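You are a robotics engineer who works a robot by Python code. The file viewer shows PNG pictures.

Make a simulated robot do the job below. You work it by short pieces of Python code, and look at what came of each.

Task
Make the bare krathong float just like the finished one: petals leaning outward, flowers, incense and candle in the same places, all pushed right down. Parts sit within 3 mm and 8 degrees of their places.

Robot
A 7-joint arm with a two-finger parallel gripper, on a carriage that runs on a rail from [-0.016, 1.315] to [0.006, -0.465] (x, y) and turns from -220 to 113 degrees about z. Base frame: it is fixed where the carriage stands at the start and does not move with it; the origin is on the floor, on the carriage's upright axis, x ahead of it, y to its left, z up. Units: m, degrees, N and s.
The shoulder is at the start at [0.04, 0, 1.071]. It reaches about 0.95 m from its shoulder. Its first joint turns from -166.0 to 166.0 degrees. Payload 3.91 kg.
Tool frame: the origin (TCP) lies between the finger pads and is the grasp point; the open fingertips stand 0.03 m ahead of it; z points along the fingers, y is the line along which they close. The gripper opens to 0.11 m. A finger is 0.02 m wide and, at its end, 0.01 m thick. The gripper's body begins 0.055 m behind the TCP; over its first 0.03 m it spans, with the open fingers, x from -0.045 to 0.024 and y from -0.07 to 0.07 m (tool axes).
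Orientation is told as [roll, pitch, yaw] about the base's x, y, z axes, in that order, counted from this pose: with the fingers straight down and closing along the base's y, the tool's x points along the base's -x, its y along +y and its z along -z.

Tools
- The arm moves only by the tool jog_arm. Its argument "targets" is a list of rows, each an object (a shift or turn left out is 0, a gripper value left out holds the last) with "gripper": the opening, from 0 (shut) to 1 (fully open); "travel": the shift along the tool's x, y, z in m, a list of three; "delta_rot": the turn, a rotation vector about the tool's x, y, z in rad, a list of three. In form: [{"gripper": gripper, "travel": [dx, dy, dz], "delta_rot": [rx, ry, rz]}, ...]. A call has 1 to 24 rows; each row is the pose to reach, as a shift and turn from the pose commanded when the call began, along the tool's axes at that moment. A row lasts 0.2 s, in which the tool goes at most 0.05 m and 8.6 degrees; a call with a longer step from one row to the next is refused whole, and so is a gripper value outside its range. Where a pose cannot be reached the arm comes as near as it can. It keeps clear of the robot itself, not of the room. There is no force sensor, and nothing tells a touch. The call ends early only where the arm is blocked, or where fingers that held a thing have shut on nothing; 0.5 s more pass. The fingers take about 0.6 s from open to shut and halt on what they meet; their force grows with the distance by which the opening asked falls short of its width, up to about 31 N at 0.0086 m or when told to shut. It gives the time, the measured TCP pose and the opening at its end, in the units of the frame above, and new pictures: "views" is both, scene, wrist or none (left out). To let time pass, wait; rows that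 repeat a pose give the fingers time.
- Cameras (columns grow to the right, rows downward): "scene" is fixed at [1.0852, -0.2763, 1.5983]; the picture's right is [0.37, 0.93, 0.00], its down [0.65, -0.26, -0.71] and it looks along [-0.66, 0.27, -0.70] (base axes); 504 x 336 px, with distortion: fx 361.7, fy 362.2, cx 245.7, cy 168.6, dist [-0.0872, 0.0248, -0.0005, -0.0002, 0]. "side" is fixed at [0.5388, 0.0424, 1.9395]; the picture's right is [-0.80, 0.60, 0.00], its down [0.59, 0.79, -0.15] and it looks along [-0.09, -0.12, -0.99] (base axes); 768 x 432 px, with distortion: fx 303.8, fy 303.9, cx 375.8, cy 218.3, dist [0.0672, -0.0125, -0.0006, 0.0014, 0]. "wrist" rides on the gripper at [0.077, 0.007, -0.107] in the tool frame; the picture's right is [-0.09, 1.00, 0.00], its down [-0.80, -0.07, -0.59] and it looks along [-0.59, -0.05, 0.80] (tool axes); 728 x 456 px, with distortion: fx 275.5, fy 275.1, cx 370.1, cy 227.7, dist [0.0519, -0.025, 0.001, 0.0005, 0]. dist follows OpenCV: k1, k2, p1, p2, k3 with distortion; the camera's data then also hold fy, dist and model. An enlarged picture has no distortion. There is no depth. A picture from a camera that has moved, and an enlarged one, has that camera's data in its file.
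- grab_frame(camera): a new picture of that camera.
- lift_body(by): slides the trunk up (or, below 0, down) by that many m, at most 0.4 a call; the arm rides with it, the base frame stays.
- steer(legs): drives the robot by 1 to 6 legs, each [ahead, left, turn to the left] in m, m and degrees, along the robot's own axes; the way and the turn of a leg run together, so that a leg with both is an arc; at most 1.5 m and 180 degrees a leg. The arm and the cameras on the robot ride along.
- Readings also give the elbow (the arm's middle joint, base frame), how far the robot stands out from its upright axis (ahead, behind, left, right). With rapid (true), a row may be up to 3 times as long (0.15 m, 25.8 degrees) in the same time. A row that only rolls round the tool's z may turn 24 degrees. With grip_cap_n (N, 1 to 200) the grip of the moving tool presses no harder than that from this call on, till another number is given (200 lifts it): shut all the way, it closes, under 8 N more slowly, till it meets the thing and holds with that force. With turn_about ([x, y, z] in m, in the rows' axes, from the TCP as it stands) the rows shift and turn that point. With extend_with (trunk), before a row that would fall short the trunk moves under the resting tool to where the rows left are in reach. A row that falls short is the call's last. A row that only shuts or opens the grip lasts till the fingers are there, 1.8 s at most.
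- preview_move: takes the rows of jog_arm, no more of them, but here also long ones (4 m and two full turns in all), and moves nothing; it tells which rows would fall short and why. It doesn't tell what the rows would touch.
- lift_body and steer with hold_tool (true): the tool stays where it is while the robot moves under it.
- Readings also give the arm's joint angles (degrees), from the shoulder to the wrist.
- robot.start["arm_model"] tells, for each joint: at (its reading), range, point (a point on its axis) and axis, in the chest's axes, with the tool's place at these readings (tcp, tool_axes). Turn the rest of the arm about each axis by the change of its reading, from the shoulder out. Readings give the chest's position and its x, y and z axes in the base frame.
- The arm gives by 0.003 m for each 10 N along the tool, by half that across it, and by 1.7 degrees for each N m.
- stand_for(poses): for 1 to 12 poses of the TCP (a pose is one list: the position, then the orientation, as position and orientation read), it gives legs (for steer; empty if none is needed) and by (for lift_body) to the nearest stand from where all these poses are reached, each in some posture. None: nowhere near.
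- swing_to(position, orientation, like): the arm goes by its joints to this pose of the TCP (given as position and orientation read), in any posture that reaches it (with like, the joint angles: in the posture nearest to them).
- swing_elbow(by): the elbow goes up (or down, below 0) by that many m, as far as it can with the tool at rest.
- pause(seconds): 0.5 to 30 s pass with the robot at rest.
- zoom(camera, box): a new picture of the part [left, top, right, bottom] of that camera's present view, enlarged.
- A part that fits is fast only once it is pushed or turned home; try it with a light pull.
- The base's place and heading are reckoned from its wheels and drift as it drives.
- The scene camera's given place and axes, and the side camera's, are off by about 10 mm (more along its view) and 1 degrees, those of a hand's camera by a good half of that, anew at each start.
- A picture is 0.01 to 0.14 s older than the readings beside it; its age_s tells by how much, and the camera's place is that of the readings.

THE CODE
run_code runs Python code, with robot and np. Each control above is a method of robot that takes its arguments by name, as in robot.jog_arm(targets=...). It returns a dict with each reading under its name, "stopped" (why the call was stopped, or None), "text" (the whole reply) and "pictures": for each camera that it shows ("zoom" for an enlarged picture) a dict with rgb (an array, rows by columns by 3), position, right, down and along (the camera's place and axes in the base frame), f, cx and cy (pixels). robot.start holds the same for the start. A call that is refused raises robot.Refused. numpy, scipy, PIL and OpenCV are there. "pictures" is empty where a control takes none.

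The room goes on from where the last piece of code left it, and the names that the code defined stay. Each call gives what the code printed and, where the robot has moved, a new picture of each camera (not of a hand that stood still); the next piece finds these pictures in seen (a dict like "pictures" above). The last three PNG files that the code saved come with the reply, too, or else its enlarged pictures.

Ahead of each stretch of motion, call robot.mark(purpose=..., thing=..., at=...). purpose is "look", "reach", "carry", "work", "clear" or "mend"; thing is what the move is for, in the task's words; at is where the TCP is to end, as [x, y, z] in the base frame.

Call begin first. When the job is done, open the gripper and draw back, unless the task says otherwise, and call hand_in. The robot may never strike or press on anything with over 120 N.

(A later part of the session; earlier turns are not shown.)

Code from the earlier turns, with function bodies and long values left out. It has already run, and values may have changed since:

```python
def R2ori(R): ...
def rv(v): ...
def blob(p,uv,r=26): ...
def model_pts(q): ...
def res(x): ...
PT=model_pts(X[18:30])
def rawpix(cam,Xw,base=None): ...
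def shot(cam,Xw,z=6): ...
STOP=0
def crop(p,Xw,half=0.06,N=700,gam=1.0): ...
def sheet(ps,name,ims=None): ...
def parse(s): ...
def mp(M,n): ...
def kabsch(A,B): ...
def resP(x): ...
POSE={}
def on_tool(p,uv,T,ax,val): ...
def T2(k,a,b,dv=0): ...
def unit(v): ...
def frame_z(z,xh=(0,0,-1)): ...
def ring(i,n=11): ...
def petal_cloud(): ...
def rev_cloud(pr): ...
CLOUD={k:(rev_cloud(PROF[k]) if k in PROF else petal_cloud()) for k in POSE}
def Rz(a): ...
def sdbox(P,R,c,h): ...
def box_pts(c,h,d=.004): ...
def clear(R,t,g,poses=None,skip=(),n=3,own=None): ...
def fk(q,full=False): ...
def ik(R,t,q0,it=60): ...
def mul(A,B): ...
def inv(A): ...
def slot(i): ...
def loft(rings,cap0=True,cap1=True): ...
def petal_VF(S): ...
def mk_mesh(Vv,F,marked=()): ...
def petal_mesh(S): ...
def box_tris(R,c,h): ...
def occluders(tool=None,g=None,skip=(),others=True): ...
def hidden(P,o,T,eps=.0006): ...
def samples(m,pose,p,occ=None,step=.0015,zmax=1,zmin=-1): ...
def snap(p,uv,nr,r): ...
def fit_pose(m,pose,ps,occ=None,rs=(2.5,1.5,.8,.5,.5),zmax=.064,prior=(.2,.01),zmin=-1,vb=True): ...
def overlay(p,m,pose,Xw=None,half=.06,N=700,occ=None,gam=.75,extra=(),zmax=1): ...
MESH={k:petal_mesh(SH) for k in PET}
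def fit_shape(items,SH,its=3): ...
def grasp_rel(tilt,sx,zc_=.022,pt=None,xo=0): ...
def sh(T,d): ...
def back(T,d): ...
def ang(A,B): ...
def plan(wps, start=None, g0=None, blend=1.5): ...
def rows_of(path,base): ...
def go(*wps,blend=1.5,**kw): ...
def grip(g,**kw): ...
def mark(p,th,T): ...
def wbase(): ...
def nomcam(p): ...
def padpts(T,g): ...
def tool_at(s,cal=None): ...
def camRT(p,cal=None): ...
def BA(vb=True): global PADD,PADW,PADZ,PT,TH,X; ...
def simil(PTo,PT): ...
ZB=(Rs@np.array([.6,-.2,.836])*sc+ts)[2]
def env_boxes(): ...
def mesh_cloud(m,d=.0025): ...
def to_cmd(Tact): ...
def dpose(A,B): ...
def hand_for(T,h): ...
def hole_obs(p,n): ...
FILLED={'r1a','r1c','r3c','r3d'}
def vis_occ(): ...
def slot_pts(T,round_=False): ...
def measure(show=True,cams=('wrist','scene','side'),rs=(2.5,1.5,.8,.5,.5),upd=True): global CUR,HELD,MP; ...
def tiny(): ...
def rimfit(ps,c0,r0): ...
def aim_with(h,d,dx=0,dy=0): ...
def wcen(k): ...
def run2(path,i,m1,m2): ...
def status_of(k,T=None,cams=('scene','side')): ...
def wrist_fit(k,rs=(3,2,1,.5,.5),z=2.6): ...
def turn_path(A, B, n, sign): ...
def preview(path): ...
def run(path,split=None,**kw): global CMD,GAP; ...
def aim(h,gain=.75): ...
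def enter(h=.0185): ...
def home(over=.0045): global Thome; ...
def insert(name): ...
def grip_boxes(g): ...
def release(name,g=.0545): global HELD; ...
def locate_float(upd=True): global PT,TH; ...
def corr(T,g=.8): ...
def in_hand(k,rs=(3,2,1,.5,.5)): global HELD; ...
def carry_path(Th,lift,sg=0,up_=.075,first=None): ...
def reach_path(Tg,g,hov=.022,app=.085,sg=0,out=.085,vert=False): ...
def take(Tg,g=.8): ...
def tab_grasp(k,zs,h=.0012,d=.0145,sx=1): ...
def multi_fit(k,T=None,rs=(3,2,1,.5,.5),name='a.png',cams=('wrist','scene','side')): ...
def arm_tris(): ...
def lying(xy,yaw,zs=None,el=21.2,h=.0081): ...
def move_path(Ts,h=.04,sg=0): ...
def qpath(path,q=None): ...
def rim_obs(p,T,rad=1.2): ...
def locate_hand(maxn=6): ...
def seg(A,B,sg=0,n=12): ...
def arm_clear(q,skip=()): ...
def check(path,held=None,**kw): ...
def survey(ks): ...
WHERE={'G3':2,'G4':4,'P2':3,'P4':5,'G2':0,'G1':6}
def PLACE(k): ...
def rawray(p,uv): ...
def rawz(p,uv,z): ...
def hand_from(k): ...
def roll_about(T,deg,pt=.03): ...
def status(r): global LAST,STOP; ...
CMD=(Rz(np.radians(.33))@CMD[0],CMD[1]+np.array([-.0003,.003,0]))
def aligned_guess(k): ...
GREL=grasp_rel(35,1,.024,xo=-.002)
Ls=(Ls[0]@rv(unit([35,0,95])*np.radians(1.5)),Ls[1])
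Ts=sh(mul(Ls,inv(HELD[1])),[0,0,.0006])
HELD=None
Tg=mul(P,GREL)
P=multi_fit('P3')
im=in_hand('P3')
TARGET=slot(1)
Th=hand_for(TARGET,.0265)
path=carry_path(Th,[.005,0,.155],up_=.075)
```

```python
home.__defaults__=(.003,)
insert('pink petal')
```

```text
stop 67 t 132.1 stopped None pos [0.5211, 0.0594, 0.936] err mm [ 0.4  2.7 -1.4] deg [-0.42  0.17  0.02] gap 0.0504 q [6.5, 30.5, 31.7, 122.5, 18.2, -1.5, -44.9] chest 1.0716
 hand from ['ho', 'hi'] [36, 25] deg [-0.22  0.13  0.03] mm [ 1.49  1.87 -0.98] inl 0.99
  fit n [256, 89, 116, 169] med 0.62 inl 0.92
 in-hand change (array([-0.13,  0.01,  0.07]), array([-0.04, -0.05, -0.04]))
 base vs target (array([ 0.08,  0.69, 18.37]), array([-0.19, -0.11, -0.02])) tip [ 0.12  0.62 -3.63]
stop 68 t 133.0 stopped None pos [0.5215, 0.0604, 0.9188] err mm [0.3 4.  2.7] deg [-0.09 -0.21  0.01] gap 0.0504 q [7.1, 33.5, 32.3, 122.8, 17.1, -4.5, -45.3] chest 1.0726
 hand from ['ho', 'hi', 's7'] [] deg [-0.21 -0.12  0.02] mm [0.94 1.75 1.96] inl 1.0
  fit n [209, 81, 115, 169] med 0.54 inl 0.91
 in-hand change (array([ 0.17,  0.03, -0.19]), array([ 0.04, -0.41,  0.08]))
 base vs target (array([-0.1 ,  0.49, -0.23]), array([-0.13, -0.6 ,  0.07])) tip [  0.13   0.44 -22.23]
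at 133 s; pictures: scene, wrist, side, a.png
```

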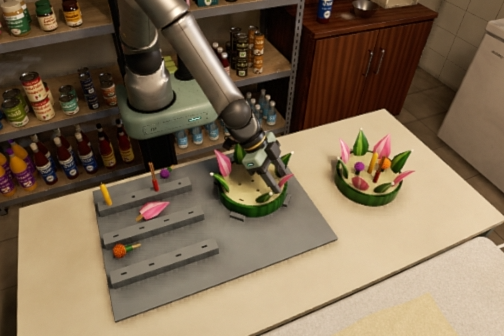

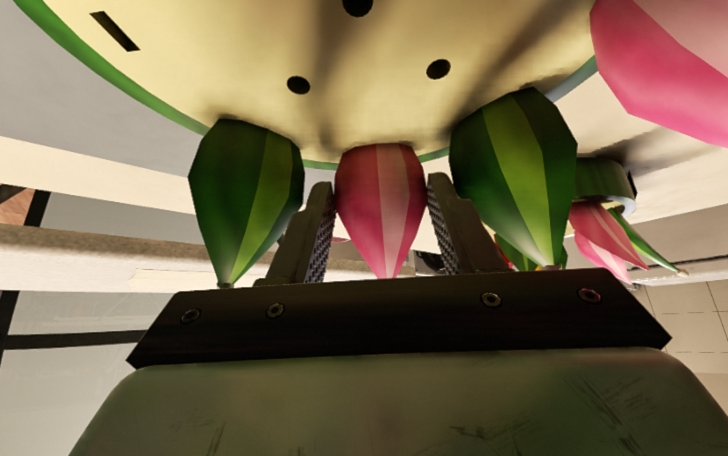

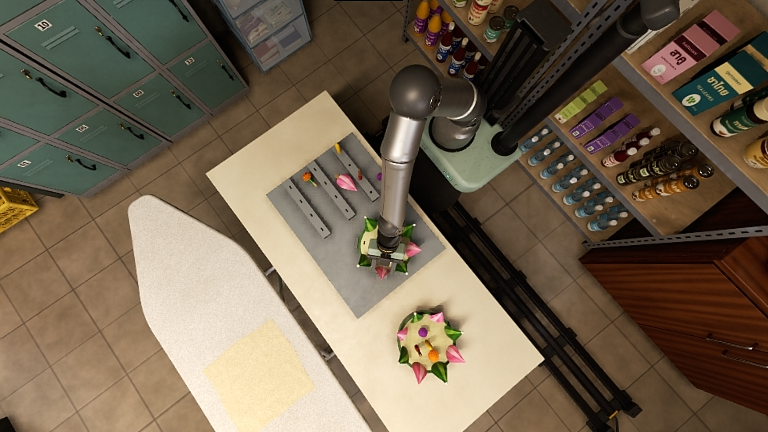

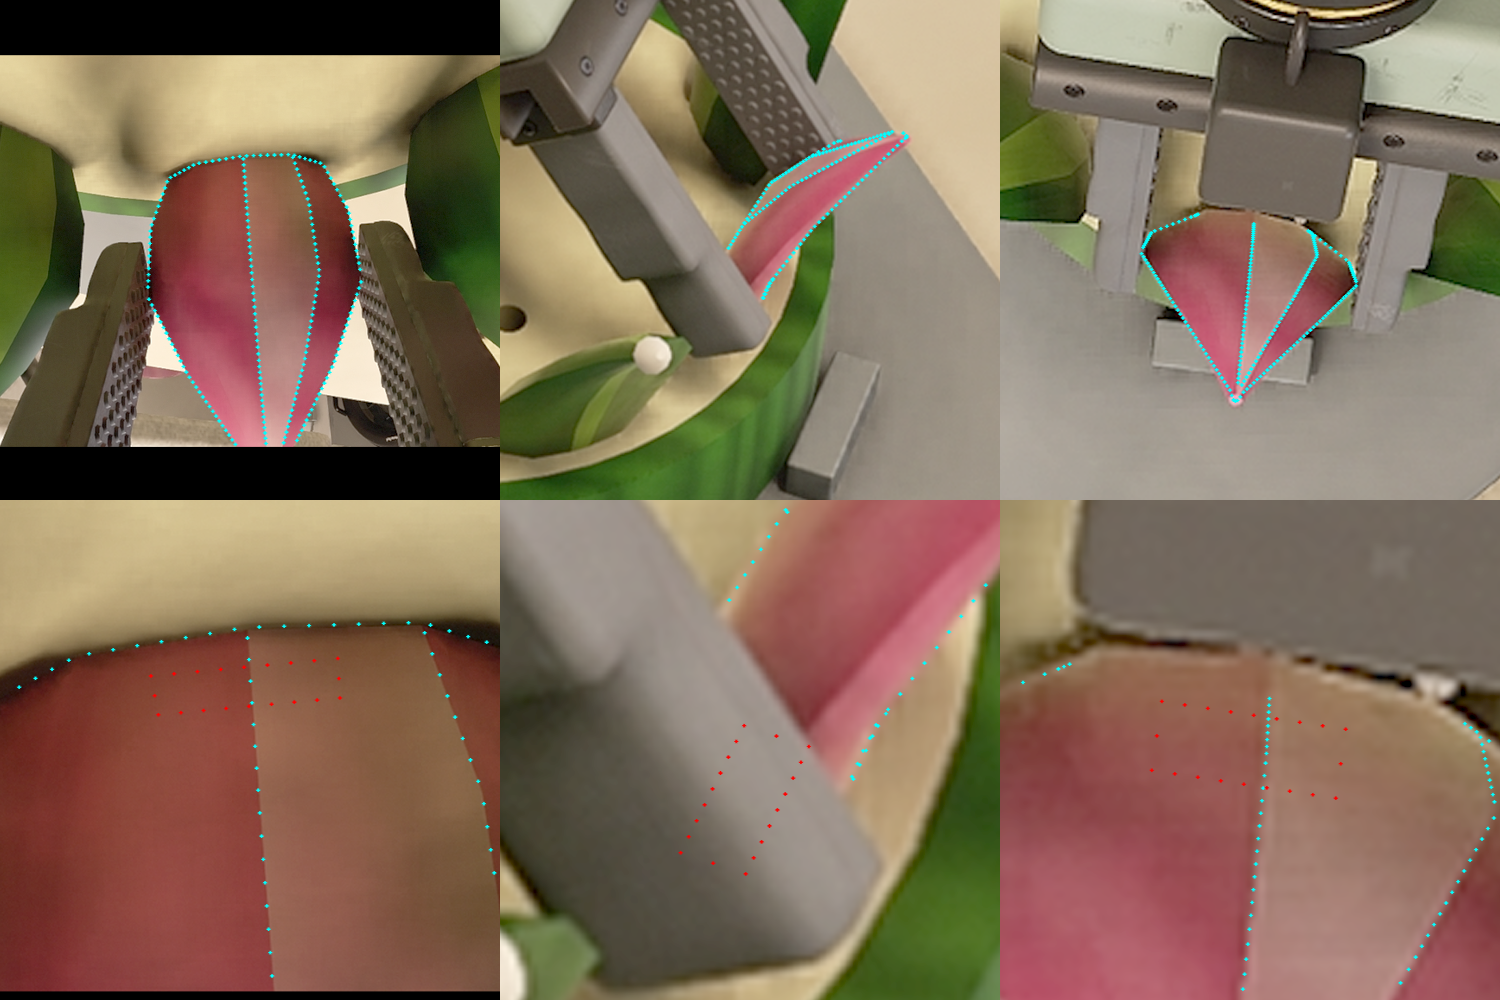

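```python
POSE['P3']=slot(1); FILLED.add('s1')
release('pink petal',.055); CMD=sh(CMD,[.0005,.001,-.0004])
Tg=tab_grasp('P1',ZB,h=.0008); print(clear(*Tg,.022,n=8))
path=reach_path(Tg,.026,hov=.018,app=.145,out=.09); check(path,n=4); preview(path)
```

```text
stop 69 t 134.0 stopped None pos [0.5219, 0.0595, 0.9159] err mm [ 0.7  3.1 -1.1] deg [-0.03 -0.16  0.07] gap 0.0544 q [7.5, 33.7, 32.6, 122.9, 16.9, -4.8, -45.3] chest 1.0724
[(0.5, 'tip+', 'board'), (0.5, 'tip-', 'board'), (2.7, 'tip+', 'P1'), (2.7, 'tip-', 'P1'), (4.9, 'fin-', 'rack2'), (8.9, 'tip-', 'rack2'), (13.7, 'tip+', 'table'), (13.7, 'tip-', 'table')]
rows 19 ik err 0.0 q [  42.   34.   28.  120.  -28.   33. -100.] [((0.6, 0), ('tip+', 'G3')), ((1.0, 0), ('tip-', 'P3')), ((1.4, 0), ('tip-', 'G2')), ((1.9, 0), ('tip+', 'P3')), ((6.7, 18), ('tip+', 'P1')), ((6.9, 18), ('tip-', 'P1')), ((7.0, 18), ('tip-', 'rack2'))]
   arm (99, 'P4') max dq 9.0
every row is in reach
at 134 s; pictures: scene, wrist, side
```

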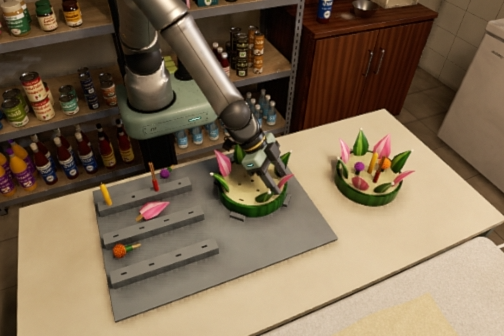

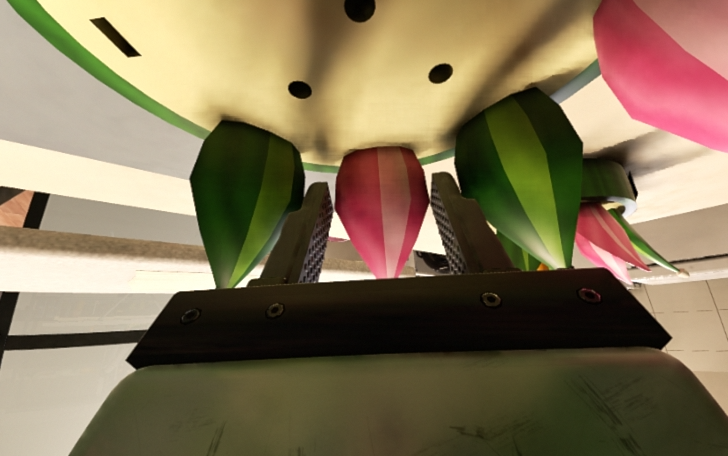

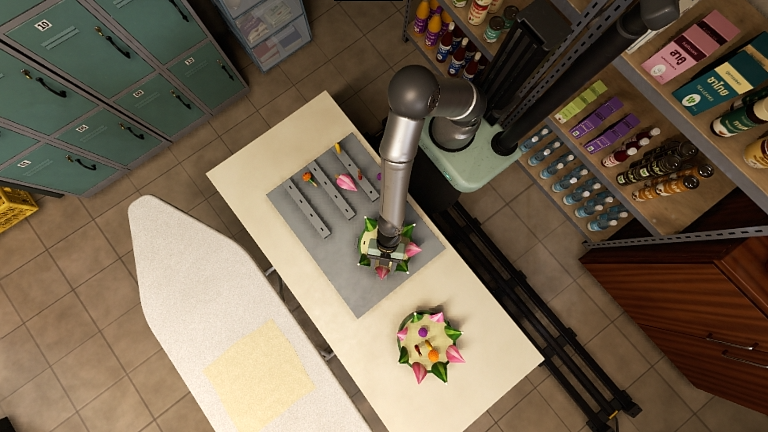

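```python
print([c for c in clear(*Tg,.022,n=60) if c[2] in('CA','IN')][:4])
mark('reach','pink petal',Tg); run(path); survey(['P3','G2','G3']); locate_hand(); P=multi_fit('P1')
```

```text
[(13.9, 'body', 'CA'), (36.0, 'box', 'IN'), (40.0, 'wrist', 'IN'), (48.4, 'wrist', 'CA')]
stop 70 t 138.3 stopped None pos [0.4596, -0.3085, 0.8826] err mm [ 0.1 -1.5  0.9] deg [ 0.03 -0.1  -0.06] gap 0.0254 q [40.9, 33.3, 26.7, 119.4, -27.0, 33.0, -101.2] chest 1.0724
float shift mm [-1.23  0.98] deg -1.26 n 10 maxres 1.0
  fit n [134, 192] med 0.48 inl 0.93
P3 vs place (array([-0.28,  0.28, -0.27]), array([ 0.01,  0.19, -0.16]))
  fit n [161, 193] med 0.41 inl 0.98
G2 vs place (array([ 0.02, -0.24, -0.33]), array([ 0.08, -0.19, -4.38]))
  fit n [184, 177] med 0.5 inl 0.97
G3 vs place (array([ 0.22,  0.28, -0.05]), array([-0.14,  0.82,  2.74]))
 hand from ['r2b', 'r1b', 'r2a', 'r3b', 'r3c'] [] deg [-0.05 -0.14 -0.17] mm [-0.41 -1.98  1.17] inl 1.0
  fit n [170, 144, 211] med 0.38 inl 0.94
P1 vs expected (world mm) [0.1253 0.0274 0.2598] [-0.18  0.21 -0.07] y [-0.9557 -0.2943  0.0069] z [-0.2723  0.8928  0.3587]
at 138 s; pictures: scene, wrist, side, a.png
```

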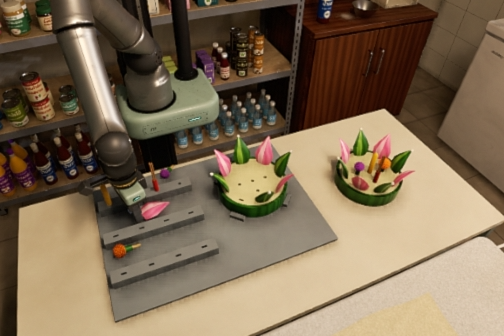

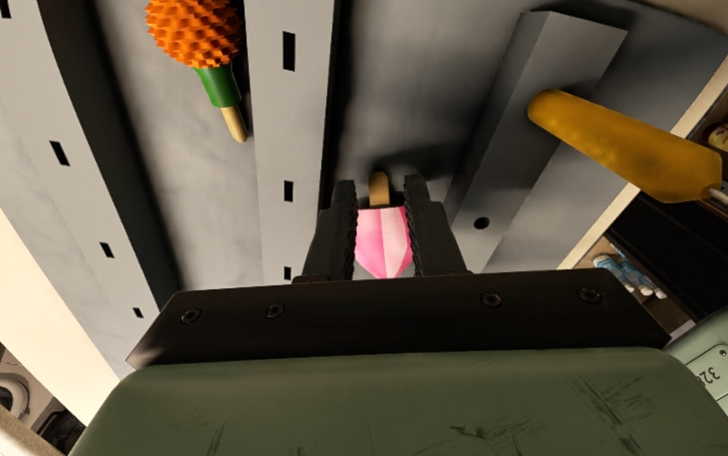

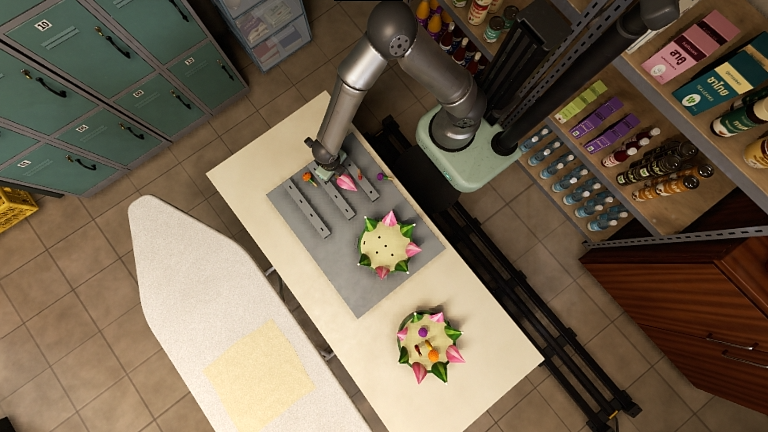

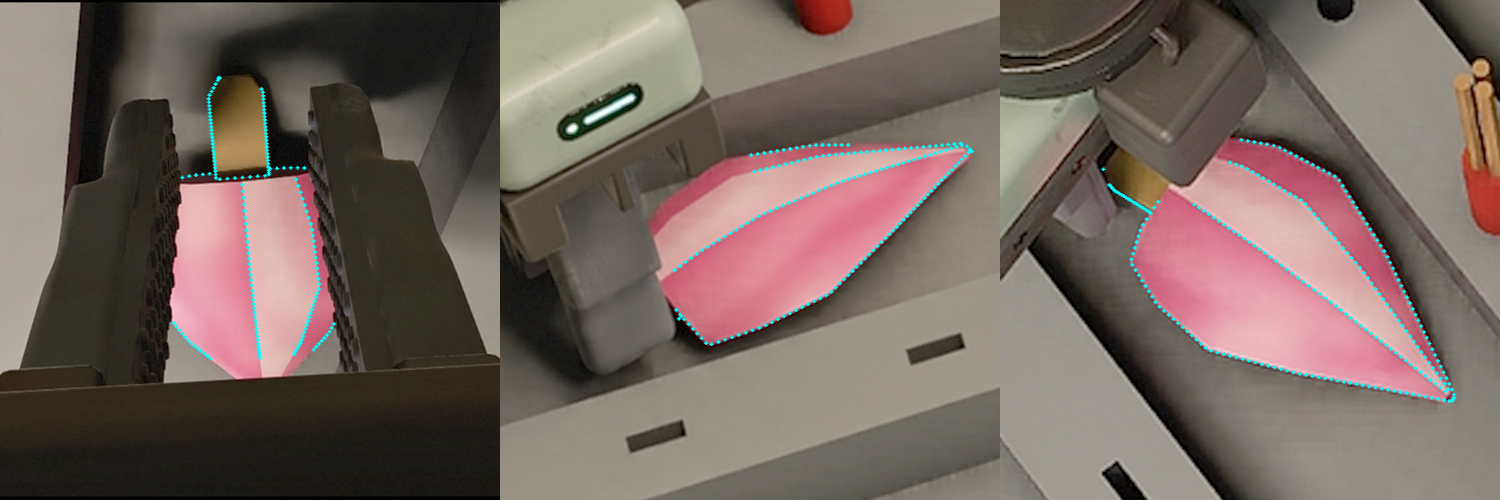

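```python
Tg2=corr(Tg,.7)
run(plan([(back(Tg2,.012),.021,.05),(Tg2,None,.04)],blend=.8)+[(Tg2[0],Tg2[1],0.)])
locate_hand(); P=multi_fit('P1'); HELD=('P1',mul(inv(tool_at(STOP)),P))
Ls=lying((.638,-.06),-48); Ts=sh(mul(Ls,inv(HELD[1])),[0,0,.0005]); print(R2ori(Ts[0]),clear(*Ts,.02,skip=['P1'],n=6))
print(clear(*mul(Ls,GREL),.064,skip=['P1'],n=6),clear(*mul(slot(7),GREL),.055,skip=['P1'],n=8))
A=sh(CMD,[.012,0,.05]); B=sh(Ts,[0,0,.05]); M=turn_path(A,B,2,0)[0]; M=(M[0],np.array([.60,-.22,A[1][2]]))
path=plan([(sh(CMD,[0.002,0,.03]),None,.1),(A,None,.15)]+[(T,None,.2) for T in turn_path(A,M,2,0)+turn_path(M,B,2,0)]+[(sh(Ts,[0,0,.008]),None,.12),(Ts,None,.03)]); check(path,HELD,gap=.012,n=9); preview(path)
```

```text
stop 71 t 139.7 stopped None pos [0.4597, -0.3069, 0.8649] err mm [-0.1 -1.3  2. ] deg [-0.1  -0.03 -0.06] gap 0.0109 q [39.1, 35.5, 24.9, 119.6, -28.7, 30.5, -99.5] chest 1.0724
 hand from ['r2b', 'r1b', 'r2a', 'r3b', 'r3c'] [] deg [-0.04 -0.16 -0.13] mm [-0.98 -1.37  0.36] inl 1.0
  fit n [81, 119, 173] med 0.48 inl 0.92
P1 vs expected (world mm) [-0.6926  0.0194  1.0578] [-0.67  0.82 -0.56] y [-0.9542 -0.299  -0.0041] z [-0.2816  0.8939  0.3488]
[  0.101   -0.6965 -48.7653] [(-0.9, 'tip-', 'board'), (-0.8, 'tip+', 'board'), (12.4, 'tip-', 'table'), (12.4, 'tip+', 'table'), (16.6, 'cam', 'G2'), (26.1, 'fin-', 'board')]
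[(1.8, 'tip+', 'board'), (1.8, 'tip-', 'board'), (15.0, 'tip+', 'table'), (15.0, 'tip-', 'table'), (15.3, 'fin-', 'rack3'), (20.8, 'tip-', 'rack3')] [(0.8, 'tip+', 'G2'), (0.8, 'tip-', 'G1'), (8.0, 'fin+', 'G2'), (8.1, 'fin-', 'G1'), (16.3, 'tip+', 'float'), (16.3, 'tip-', 'float'), (20.9, 'cam', 'P2'), (37.1, 'cam', 'G3')]
rows 26 ik err 0.0 q [-18.  49.  -8.  85.   8.  45.  55.] [((-0.9, 25), ('tip-', 'board')), ((-0.8, 25), ('tip+', 'board')), ((10.8, 1), ('tip-', 'rack2')), ((11.9, 0), ('fin-', 'rack2')), ((12.4, 25), ('tip+', 'table')), ((12.4, 25), ('tip-', 'table')), ((23.2, 1), ('body', 'CA')), ((23.4, 0), ('held', 'IN')), ((24.4, 16), ('tip-', 'rack3')), ((24.5, 15), ('tip+', 'rack3')), ((24.7, 4), ('tip+', 'rack2')), ((40.8, 4), ('body', 'IN'))]
   arm (87, 'G2') max dq 9.0
every row is in reach
at 140 s; pictures: scene, wrist, side, a.png
```

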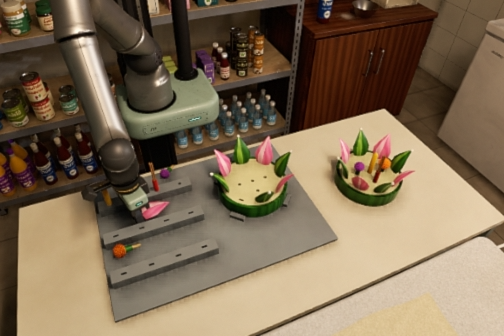

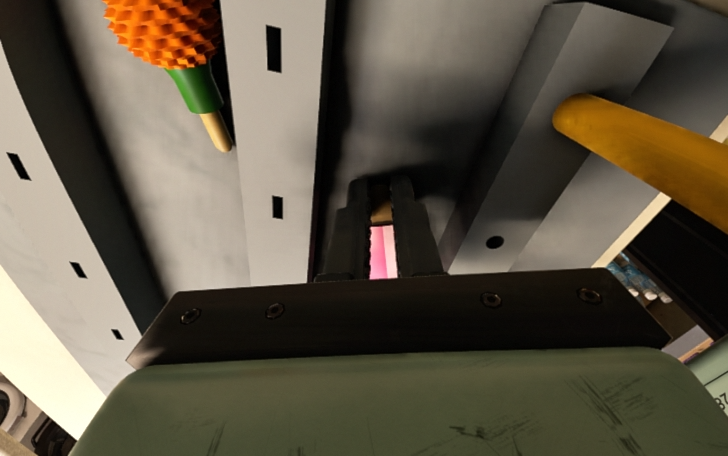

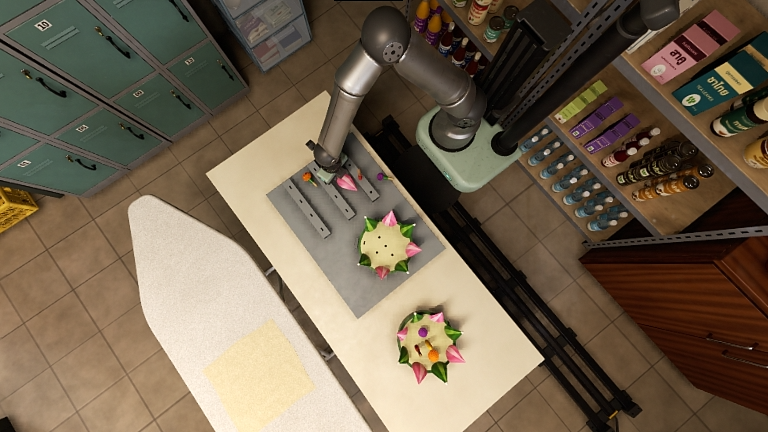

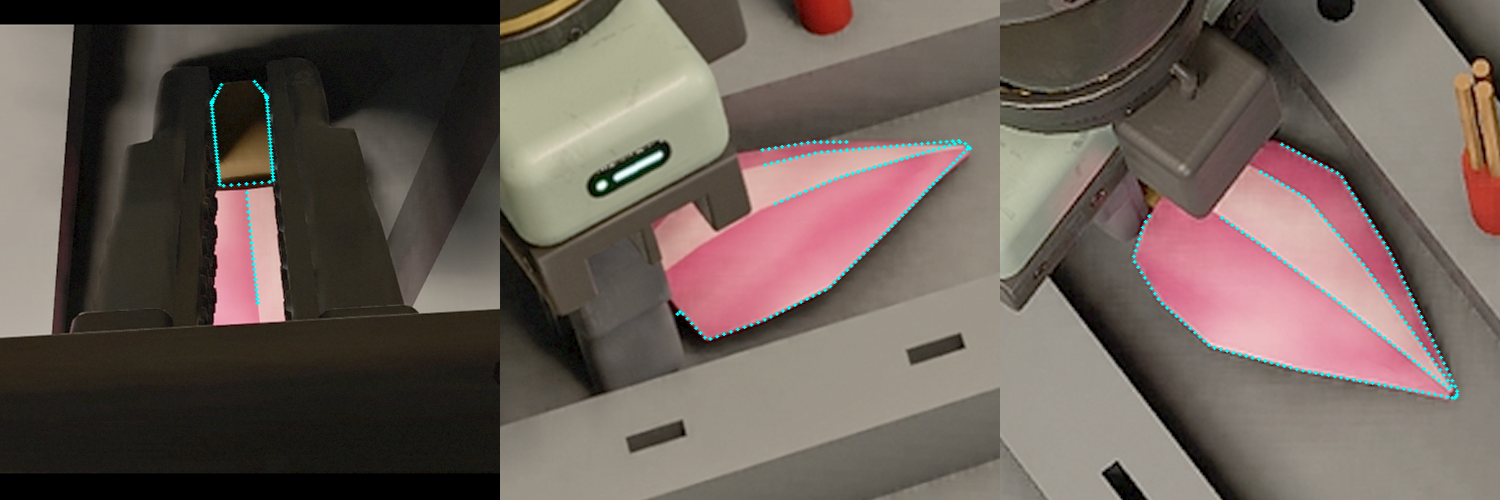

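```python
HELD=('P1',mul(inv(tool_at(STOP)),sh(POSE['P1'],[-.0007,0,0])))
Ls=lying((.641,-.064),-50); Ts=sh(mul(Ls,inv(HELD[1])),[0,0,.0003]); print(Ts[1])
B=sh(Ts,[0,0,.05])
path=plan([(sh(CMD,[0.002,0,.03]),None,.12),(A,None,.2)]+[(T,None,.2) for T in turn_path(A,M,2,0)+turn_path(M,B,2,0)]+[(sh(Ts,[0,0,.008]),None,.12),(Ts,None,.03)])
mark('carry','pink petal',Ts); run(path+[(Ts[0],Ts[1],.03)],split=3); HELD=None
P=multi_fit('P1',Ls,cams=('scene','side'),rs=(4,3,2,1,.5,.5),name='b.png'); POSE['P1']=P
Tg=mul(P,GREL)
path=plan([(sh(CMD,[0,0,.018]),.055,.1),(back(Tg,.024),.064,.15)]); check(path)
assert abs(P[0][2,1])<.1 and np.linalg.norm(P[1]-Ls[1])<.006
mark('reach','pink petal',Tg); run(path); locate_hand(); P=multi_fit('P1')
```

```text
[ 0.6319 -0.0528  0.8635]
stop 72 t 140.9 stopped None pos [0.4789, -0.3025, 0.9126] err mm [ 2.1 -0.9  1.6] deg [0.13 0.24 0.05] gap 0.0109 q [40.2, 31.5, 28.4, 115.7, -23.5, 38.6, -99.4] chest 1.0724
stop 73 t 145.9 stopped None pos [0.6308, -0.0531, 0.8637] err mm [-1.1 -0.3  0.2] deg [ 0.05  0.08 -0.16] gap 0.0299 q [-16.9, 50.3, -8.9, 83.3, 9.1, 47.7, 56.0] chest 1.0724
  fit n [266] med 0.31 inl 0.99
P1 vs expected (world mm) [ 1.819  -1.898   3.6742] [ 0.15 -0.    0.26] y [0.7665 0.6422 0.0051] z [ 0.5973 -0.7159  0.3616]
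rows 7 ik err 0.0 q [ 3. 68.  4. 48. 22. 88. 43.] [((6.0, 0), ('tip+', 'board')), ((6.5, 0), ('tip-', 'board')), ((6.8, 0), ('tip+', 'P1')), ((7.1, 0), ('tip-', 'P1')), ((15.7, 6), ('tip-', 'rack3'))]
   arm (97, 'G2') max dq 9.0
stop 74 t 147.9 stopped None pos [0.677, -0.1069, 0.8888] err mm [-0.2  0.4 -0.3] deg [-0.03  0.03 -0.12] gap 0.0646 q [3.5, 68.2, 3.3, 47.1, 21.8, 88.3, 43.5] chest 1.0724
 hand from ['r3d', 'r2d', 'r2c'] [] deg [-0.07  0.06 -0.05] mm [ 0.42 -0.78 -0.86] inl 1.0
  fit n [277, 70, 283] med 0.5 inl 0.99
P1 vs expected (world mm) [-1.9264  0.75   -3.1071] [0.08 0.05 0.05] y [0.7672 0.6414 0.0065] z [ 0.5964 -0.717   0.3608]
at 148 s; pictures: scene, wrist, side, b.png, a.png
```

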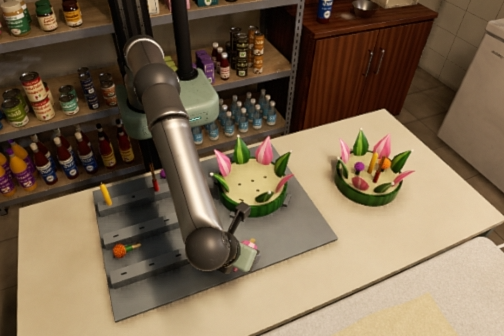

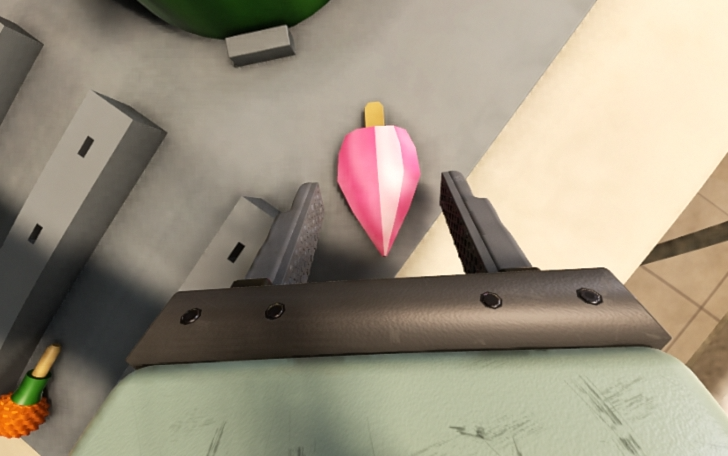

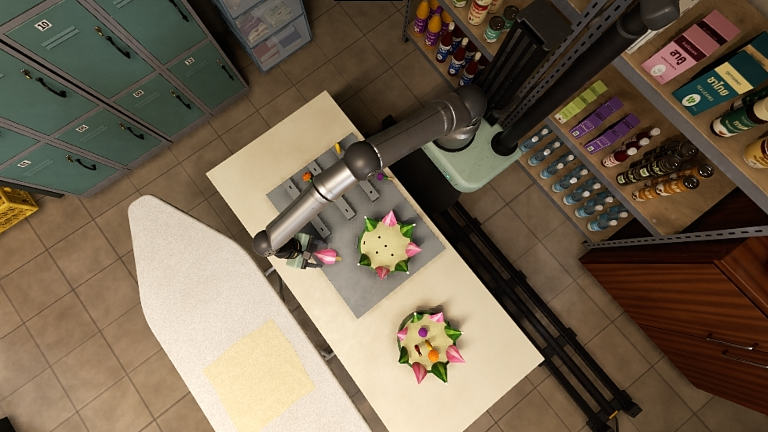

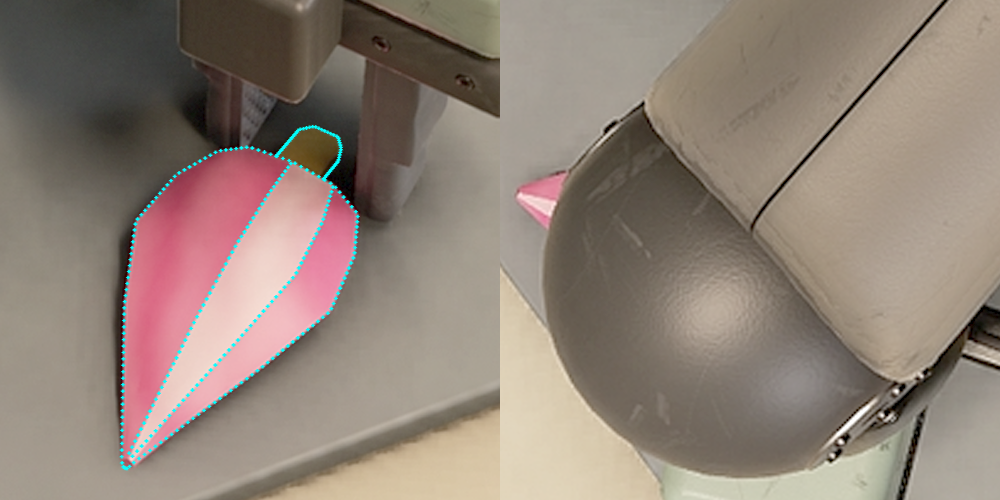

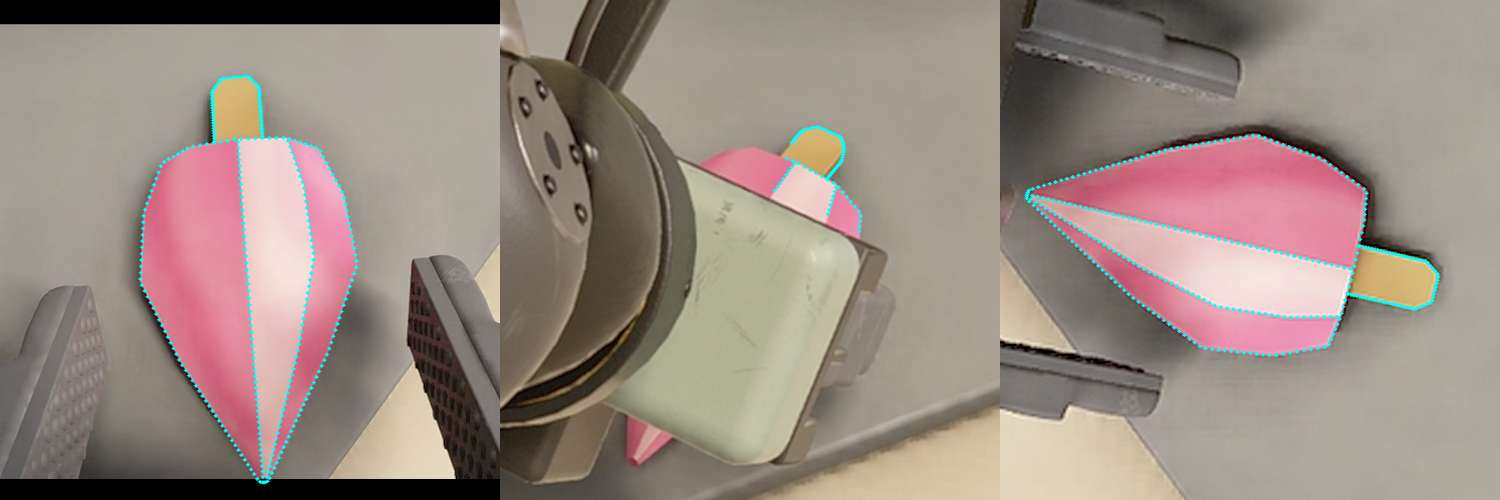

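```python
POSE['P1']=P; Tg=sh(mul(P,GREL),[0,0,-.0004]); take(Tg,.6); im=in_hand('P1'); sheet(None,'a.png',[im])
WHERE['P1']=7; TARGET=slot(7); Th=hand_for(TARGET,.0265)
path=carry_path(Th,[0,0,.13],up_=.06); check(path,HELD,gap=.052,n=6); preview(path)
```

```text
stop 75 t 150.0 stopped None pos [0.6656, -0.0953, 0.8648] err mm [-0.9  0.5 -1.3] deg [-0.17  0.12  0.09] gap 0.0506 q [2.8, 67.6, 3.5, 52.4, 22.0, 83.7, 42.5] chest 1.0724
 hand from ['r2d'] [] deg [-0.01  0.02  0.04] mm [-0.77 -0.76 -0.94] inl 1.0
  fit n [273] med 0.35 inl 0.97
P1 wrist vs model [-0.9558 -0.5573  0.1682] [-0.24  0.16 -0.52]
 in hand vs plan (array([-0.84, -0.08,  0.59]), array([-0.2 ,  0.16, -0.51]))
rows 18 ik err 0.0 q [-53.  32. -30. 117. -39.  30. 107.] [((6.1, 0), ('tip-', 'board')), ((6.5, 0), ('tip+', 'board')), ((10.7, 17), ('tip-', 'G1')), ((10.8, 17), ('tip+', 'G2')), ((17.1, 0), ('fin-', 'rack3')), ((18.6, 17), ('held', 'G2')), ((18.9, 17), ('held', 'G1')), ((19.3, 0), ('tip-', 'table')), ((23.3, 17), ('fin-', 'G1'))]
   arm (122, 'P2') max dq 12.0
every row is in reach
at 150 s; pictures: scene, wrist, side, a.png
```

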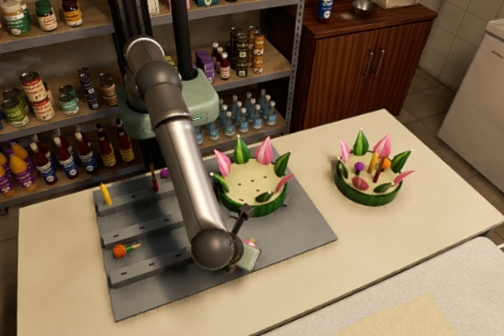

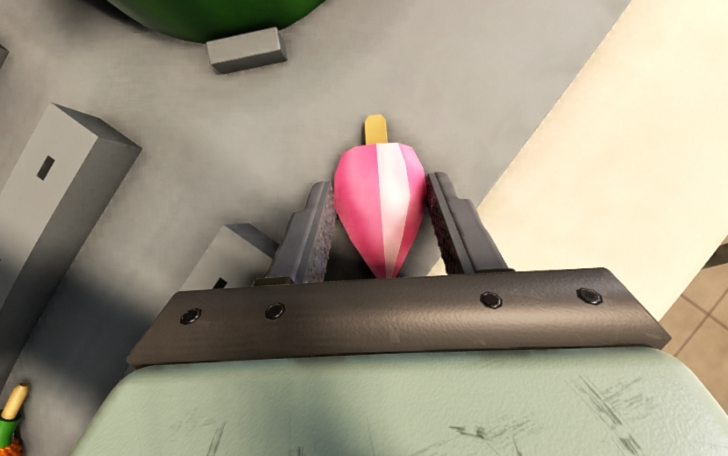

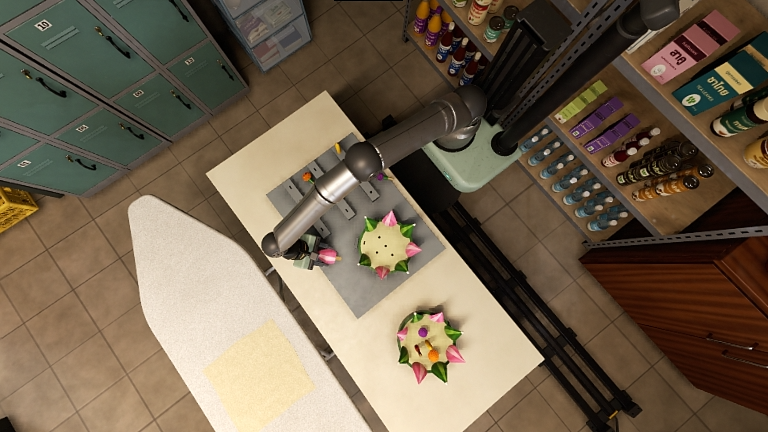

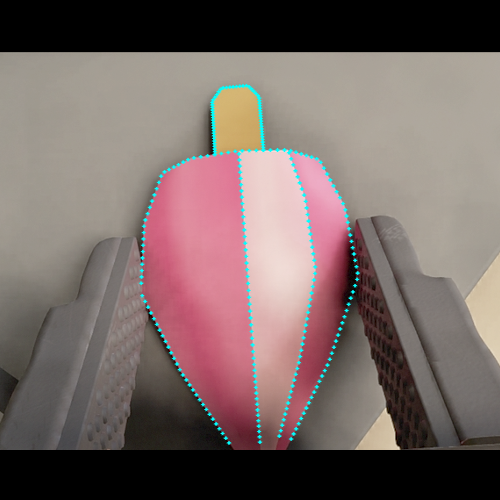

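```python
mark('carry','pink petal',hand_for(TARGET,0)); run(path); locate_hand(); measure()
```

```text
stop 76 t 154.1 stopped None pos [0.5204, -0.0383, 0.9444] err mm [-0.8 -0.6 -0.2] deg [-0.24  0.04  0.06] gap 0.0506 q [-53.4, 32.3, -30.4, 116.7, -38.5, 29.8, 107.0] chest 1.0724
 hand from ['hp', 'hi'] [22, 26] deg [-0.14 -0.01  0.07] mm [ 0.28 -1.81 -0.14] inl 1.0
  fit n [272, 97, 270, 149] med 0.68 inl 0.92
 in-hand change (array([ 0.2 ,  0.04, -0.01]), array([-0.13, -0.04, -0.19]))
 base vs target (array([ 1.77, -1.09, 26.36]), array([-0.22, -0.14, -0.11])) tip [ 1.83 -1.18  4.36]
at 154 s; pictures: scene, wrist, side, a.png
```

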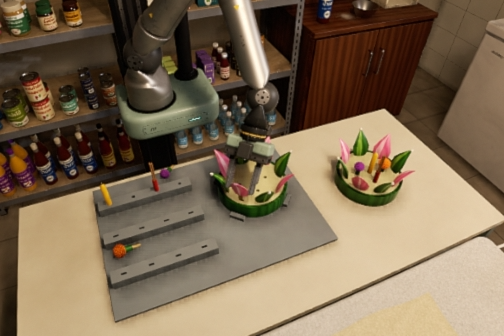

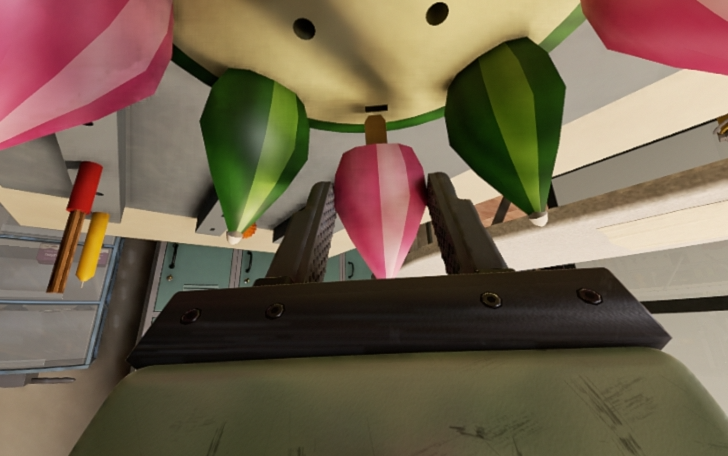

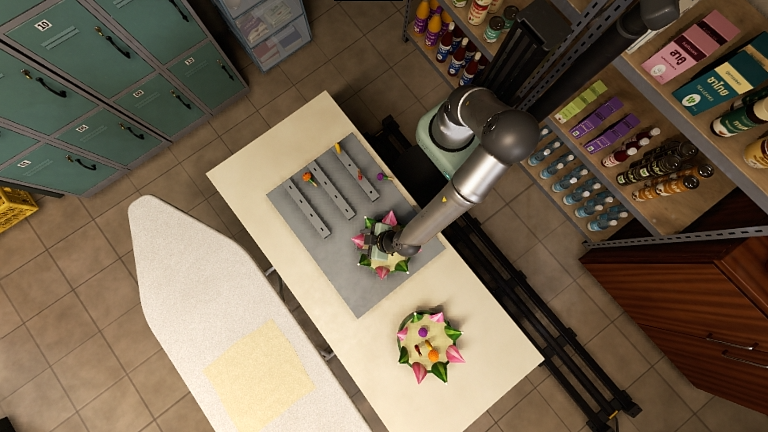

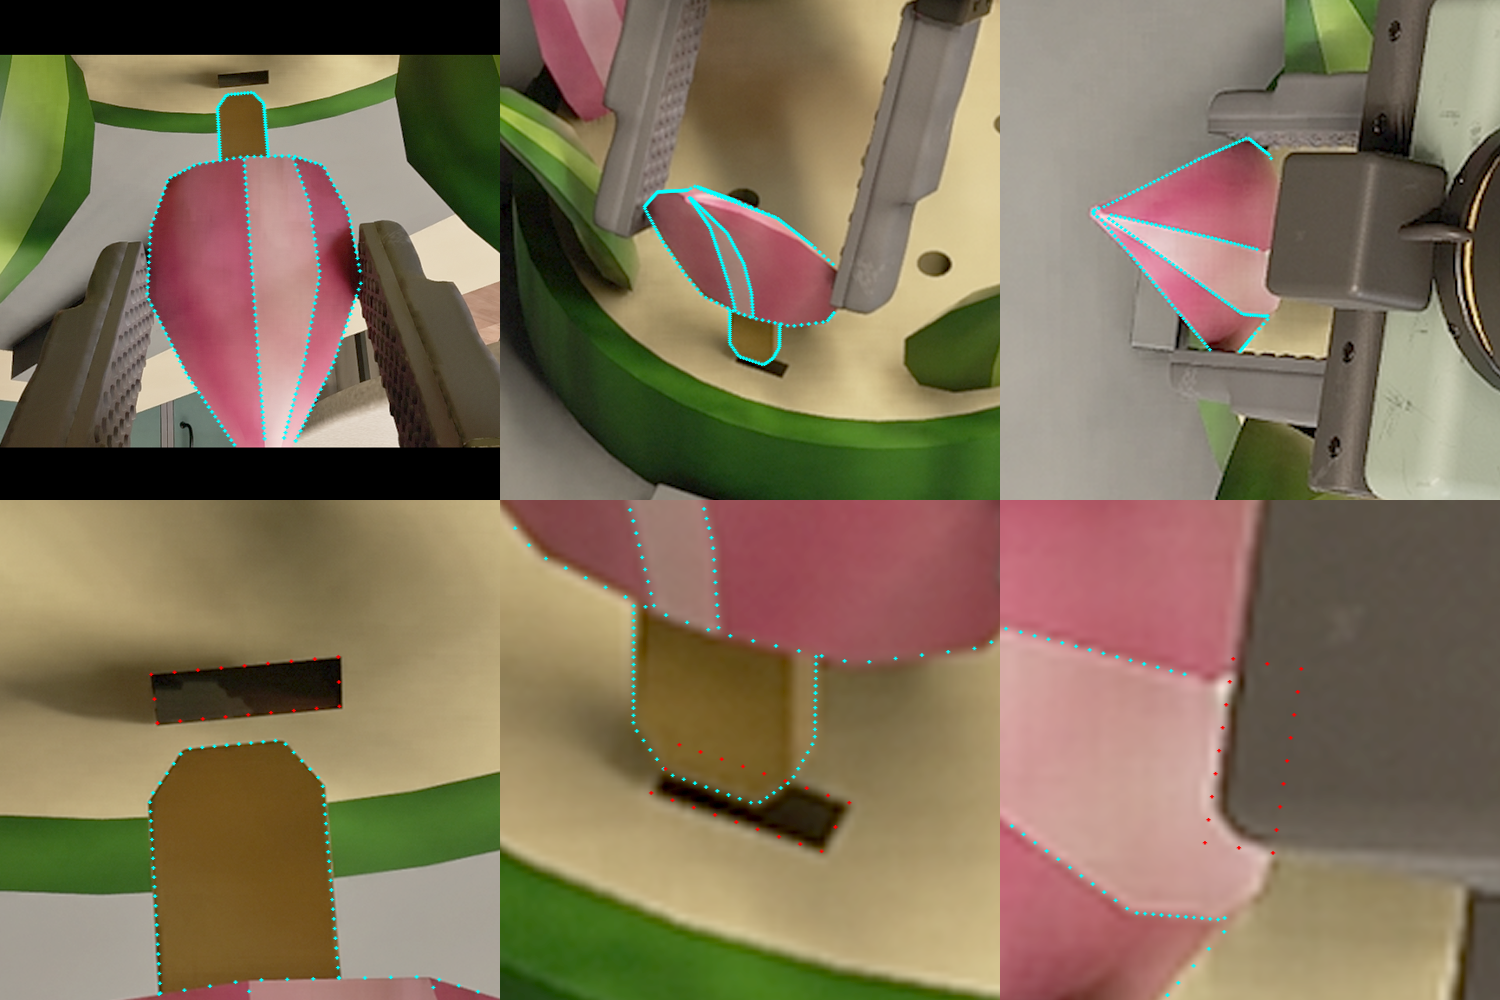

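```python
insert('pink petal')
def rev_mesh(pr,marks=(),n=32):
    a=np.linspace(0,2*np.pi,n,endpoint=False)
    return mk_mesh(*loft([np.c_[max(r,.05)*np.cos(a),max(r,.05)*np.sin(a),z+0*a]/1000 for z,r in pr]),[(min(i*n+j,i*n+(j+1)%n),max(i*n+j,i*n+(j+1)%n)) for i in marks for j in range(n)])
PEG=[(-22,2.4),(-18.5,4),(0,4)]
PROF={'OR':PEG+[(0,6.3),(11,6.3),(18,8),(22,13.5),(29,16),(36,14.5),(42,9),(45,0)],'PU':PEG+[(0,6.3),(11,6.3),(18,8),(22,12),(28.5,14.2),(34,12.7),(39,8),(41.5,0)],
'CA':PEG+[(0,7),(68,7),(72,5),(74.5,1.5)],'IN':PEG+[(0,6.3),(40,6.3),(40,4.5),(100,4.5)]}
for k in PROF:
    MESH[k]=rev_mesh(PROF[k],[3]+([4] if k=='IN' else [])); CLOUD[k]=rev_cloud(PROF[k]+([(82,.5)] if k=='CA' else []))
MESH['OR']['skipz']=MESH['PU']['skipz']=(.016,1); MESH['IN']['skipz']=(.041,1); MESH['CA']['skipz']=(.069,1)
POSE['CA']=(np.eye(3),PT['r1a'].copy());POSE['IN']=(np.eye(3),PT['r1c'].copy())
ims=[]
for k in PROF:
    T=POSE[k]; c=T[1]+T[0]@[0,0,.012 if k in('OR','PU') else .04]; ps=[shot(cm,c) for cm in('scene','side')]; occ=occluders(skip=[k])
    P=fit_pose(MESH[k],T,ps,occ,rs=(1.5,1,.5,.5),zmax=1); print(k,(P[1]-T[1])*1000,P[1],P[0][:,2]); POSE[k]=P
    ims.append(np.vstack([overlay(p,MESH[k],P,c,.04,450,occ) for p in ps]))
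sheet(None,'b.png',ims)
```

```text
stop 77 t 155.0 stopped None pos [0.5208, -0.0361, 0.9368] err mm [0.1 0.1 0. ] deg [ 0.07 -0.04 -0.1 ] gap 0.0506 q [-53.6, 33.3, -30.6, 117.0, -38.6, 28.5, 107.9] chest 1.0724
 hand from ['hi', 'hp'] [22, 25] deg [ 0.02 -0.13 -0.14] mm [ 0.43 -1.2  -0.34] inl 1.0
  fit n [258, 90, 242, 150] med 0.67 inl 0.92
 in-hand change (array([-0.09, -0.02,  0.05]), array([-0.02,  0.05, -0.05]))
 base vs target (array([-0.19,  0.48, 18.35]), array([ 0.18,  0.07, -0.26])) tip [-0.21  0.55 -3.65]
stop 78 t 156.1 stopped None pos [0.5205, -0.0353, 0.918] err mm [-0.2  0.9  2.6] deg [-0.11 -0.47  0.14] gap 0.0506 q [-53.5, 35.7, -30.2, 117.3, -40.7, 26.3, 111.1] chest 1.0725
 hand from ['hi', 'hp'] [15, 14] deg [ 0.01 -0.33 -0.05] mm [ 0.06 -1.11  2.64] inl 0.97
  fit n [212, 83, 224, 149] med 1.12 inl 0.79
 in-hand change (array([-0.12, -0.01,  0.16]), array([-0.15,  0.28,  0.17]))
 base vs target (array([-0.43,  0.19,  0.17]), array([-0.01,  0.13,  0.26])) tip [ -0.49   0.19 -21.83]
  fit n [97, 99] med 1.01 inl 0.73
OR [0.7754 0.5933 1.1352] [ 0.5439 -0.3376  0.8407] [ 0.2128 -0.9414  0.2616]
  fit n [84, 100] med 0.88 inl 0.74
PU [-0.0162  0.1531  0.2031] [ 0.3128 -0.1852  0.8388] [ 0.7075 -0.6669  0.2337]
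  fit n [111, 121] med 0.46 inl 0.92
CA [0.0694 0.0537 0.4837] [ 0.3992 -0.368   0.8587] [0.0001 0.0007 1.    ]
  fit n [93, 88] med 0.74 inl 0.83
IN [ 0.0669 -0.0593 -0.0233] [ 0.3979 -0.2401  0.8582] [0.0018 0.0005 1.    ]
at 156 s; pictures: scene, wrist, side, a.png, b.png
```

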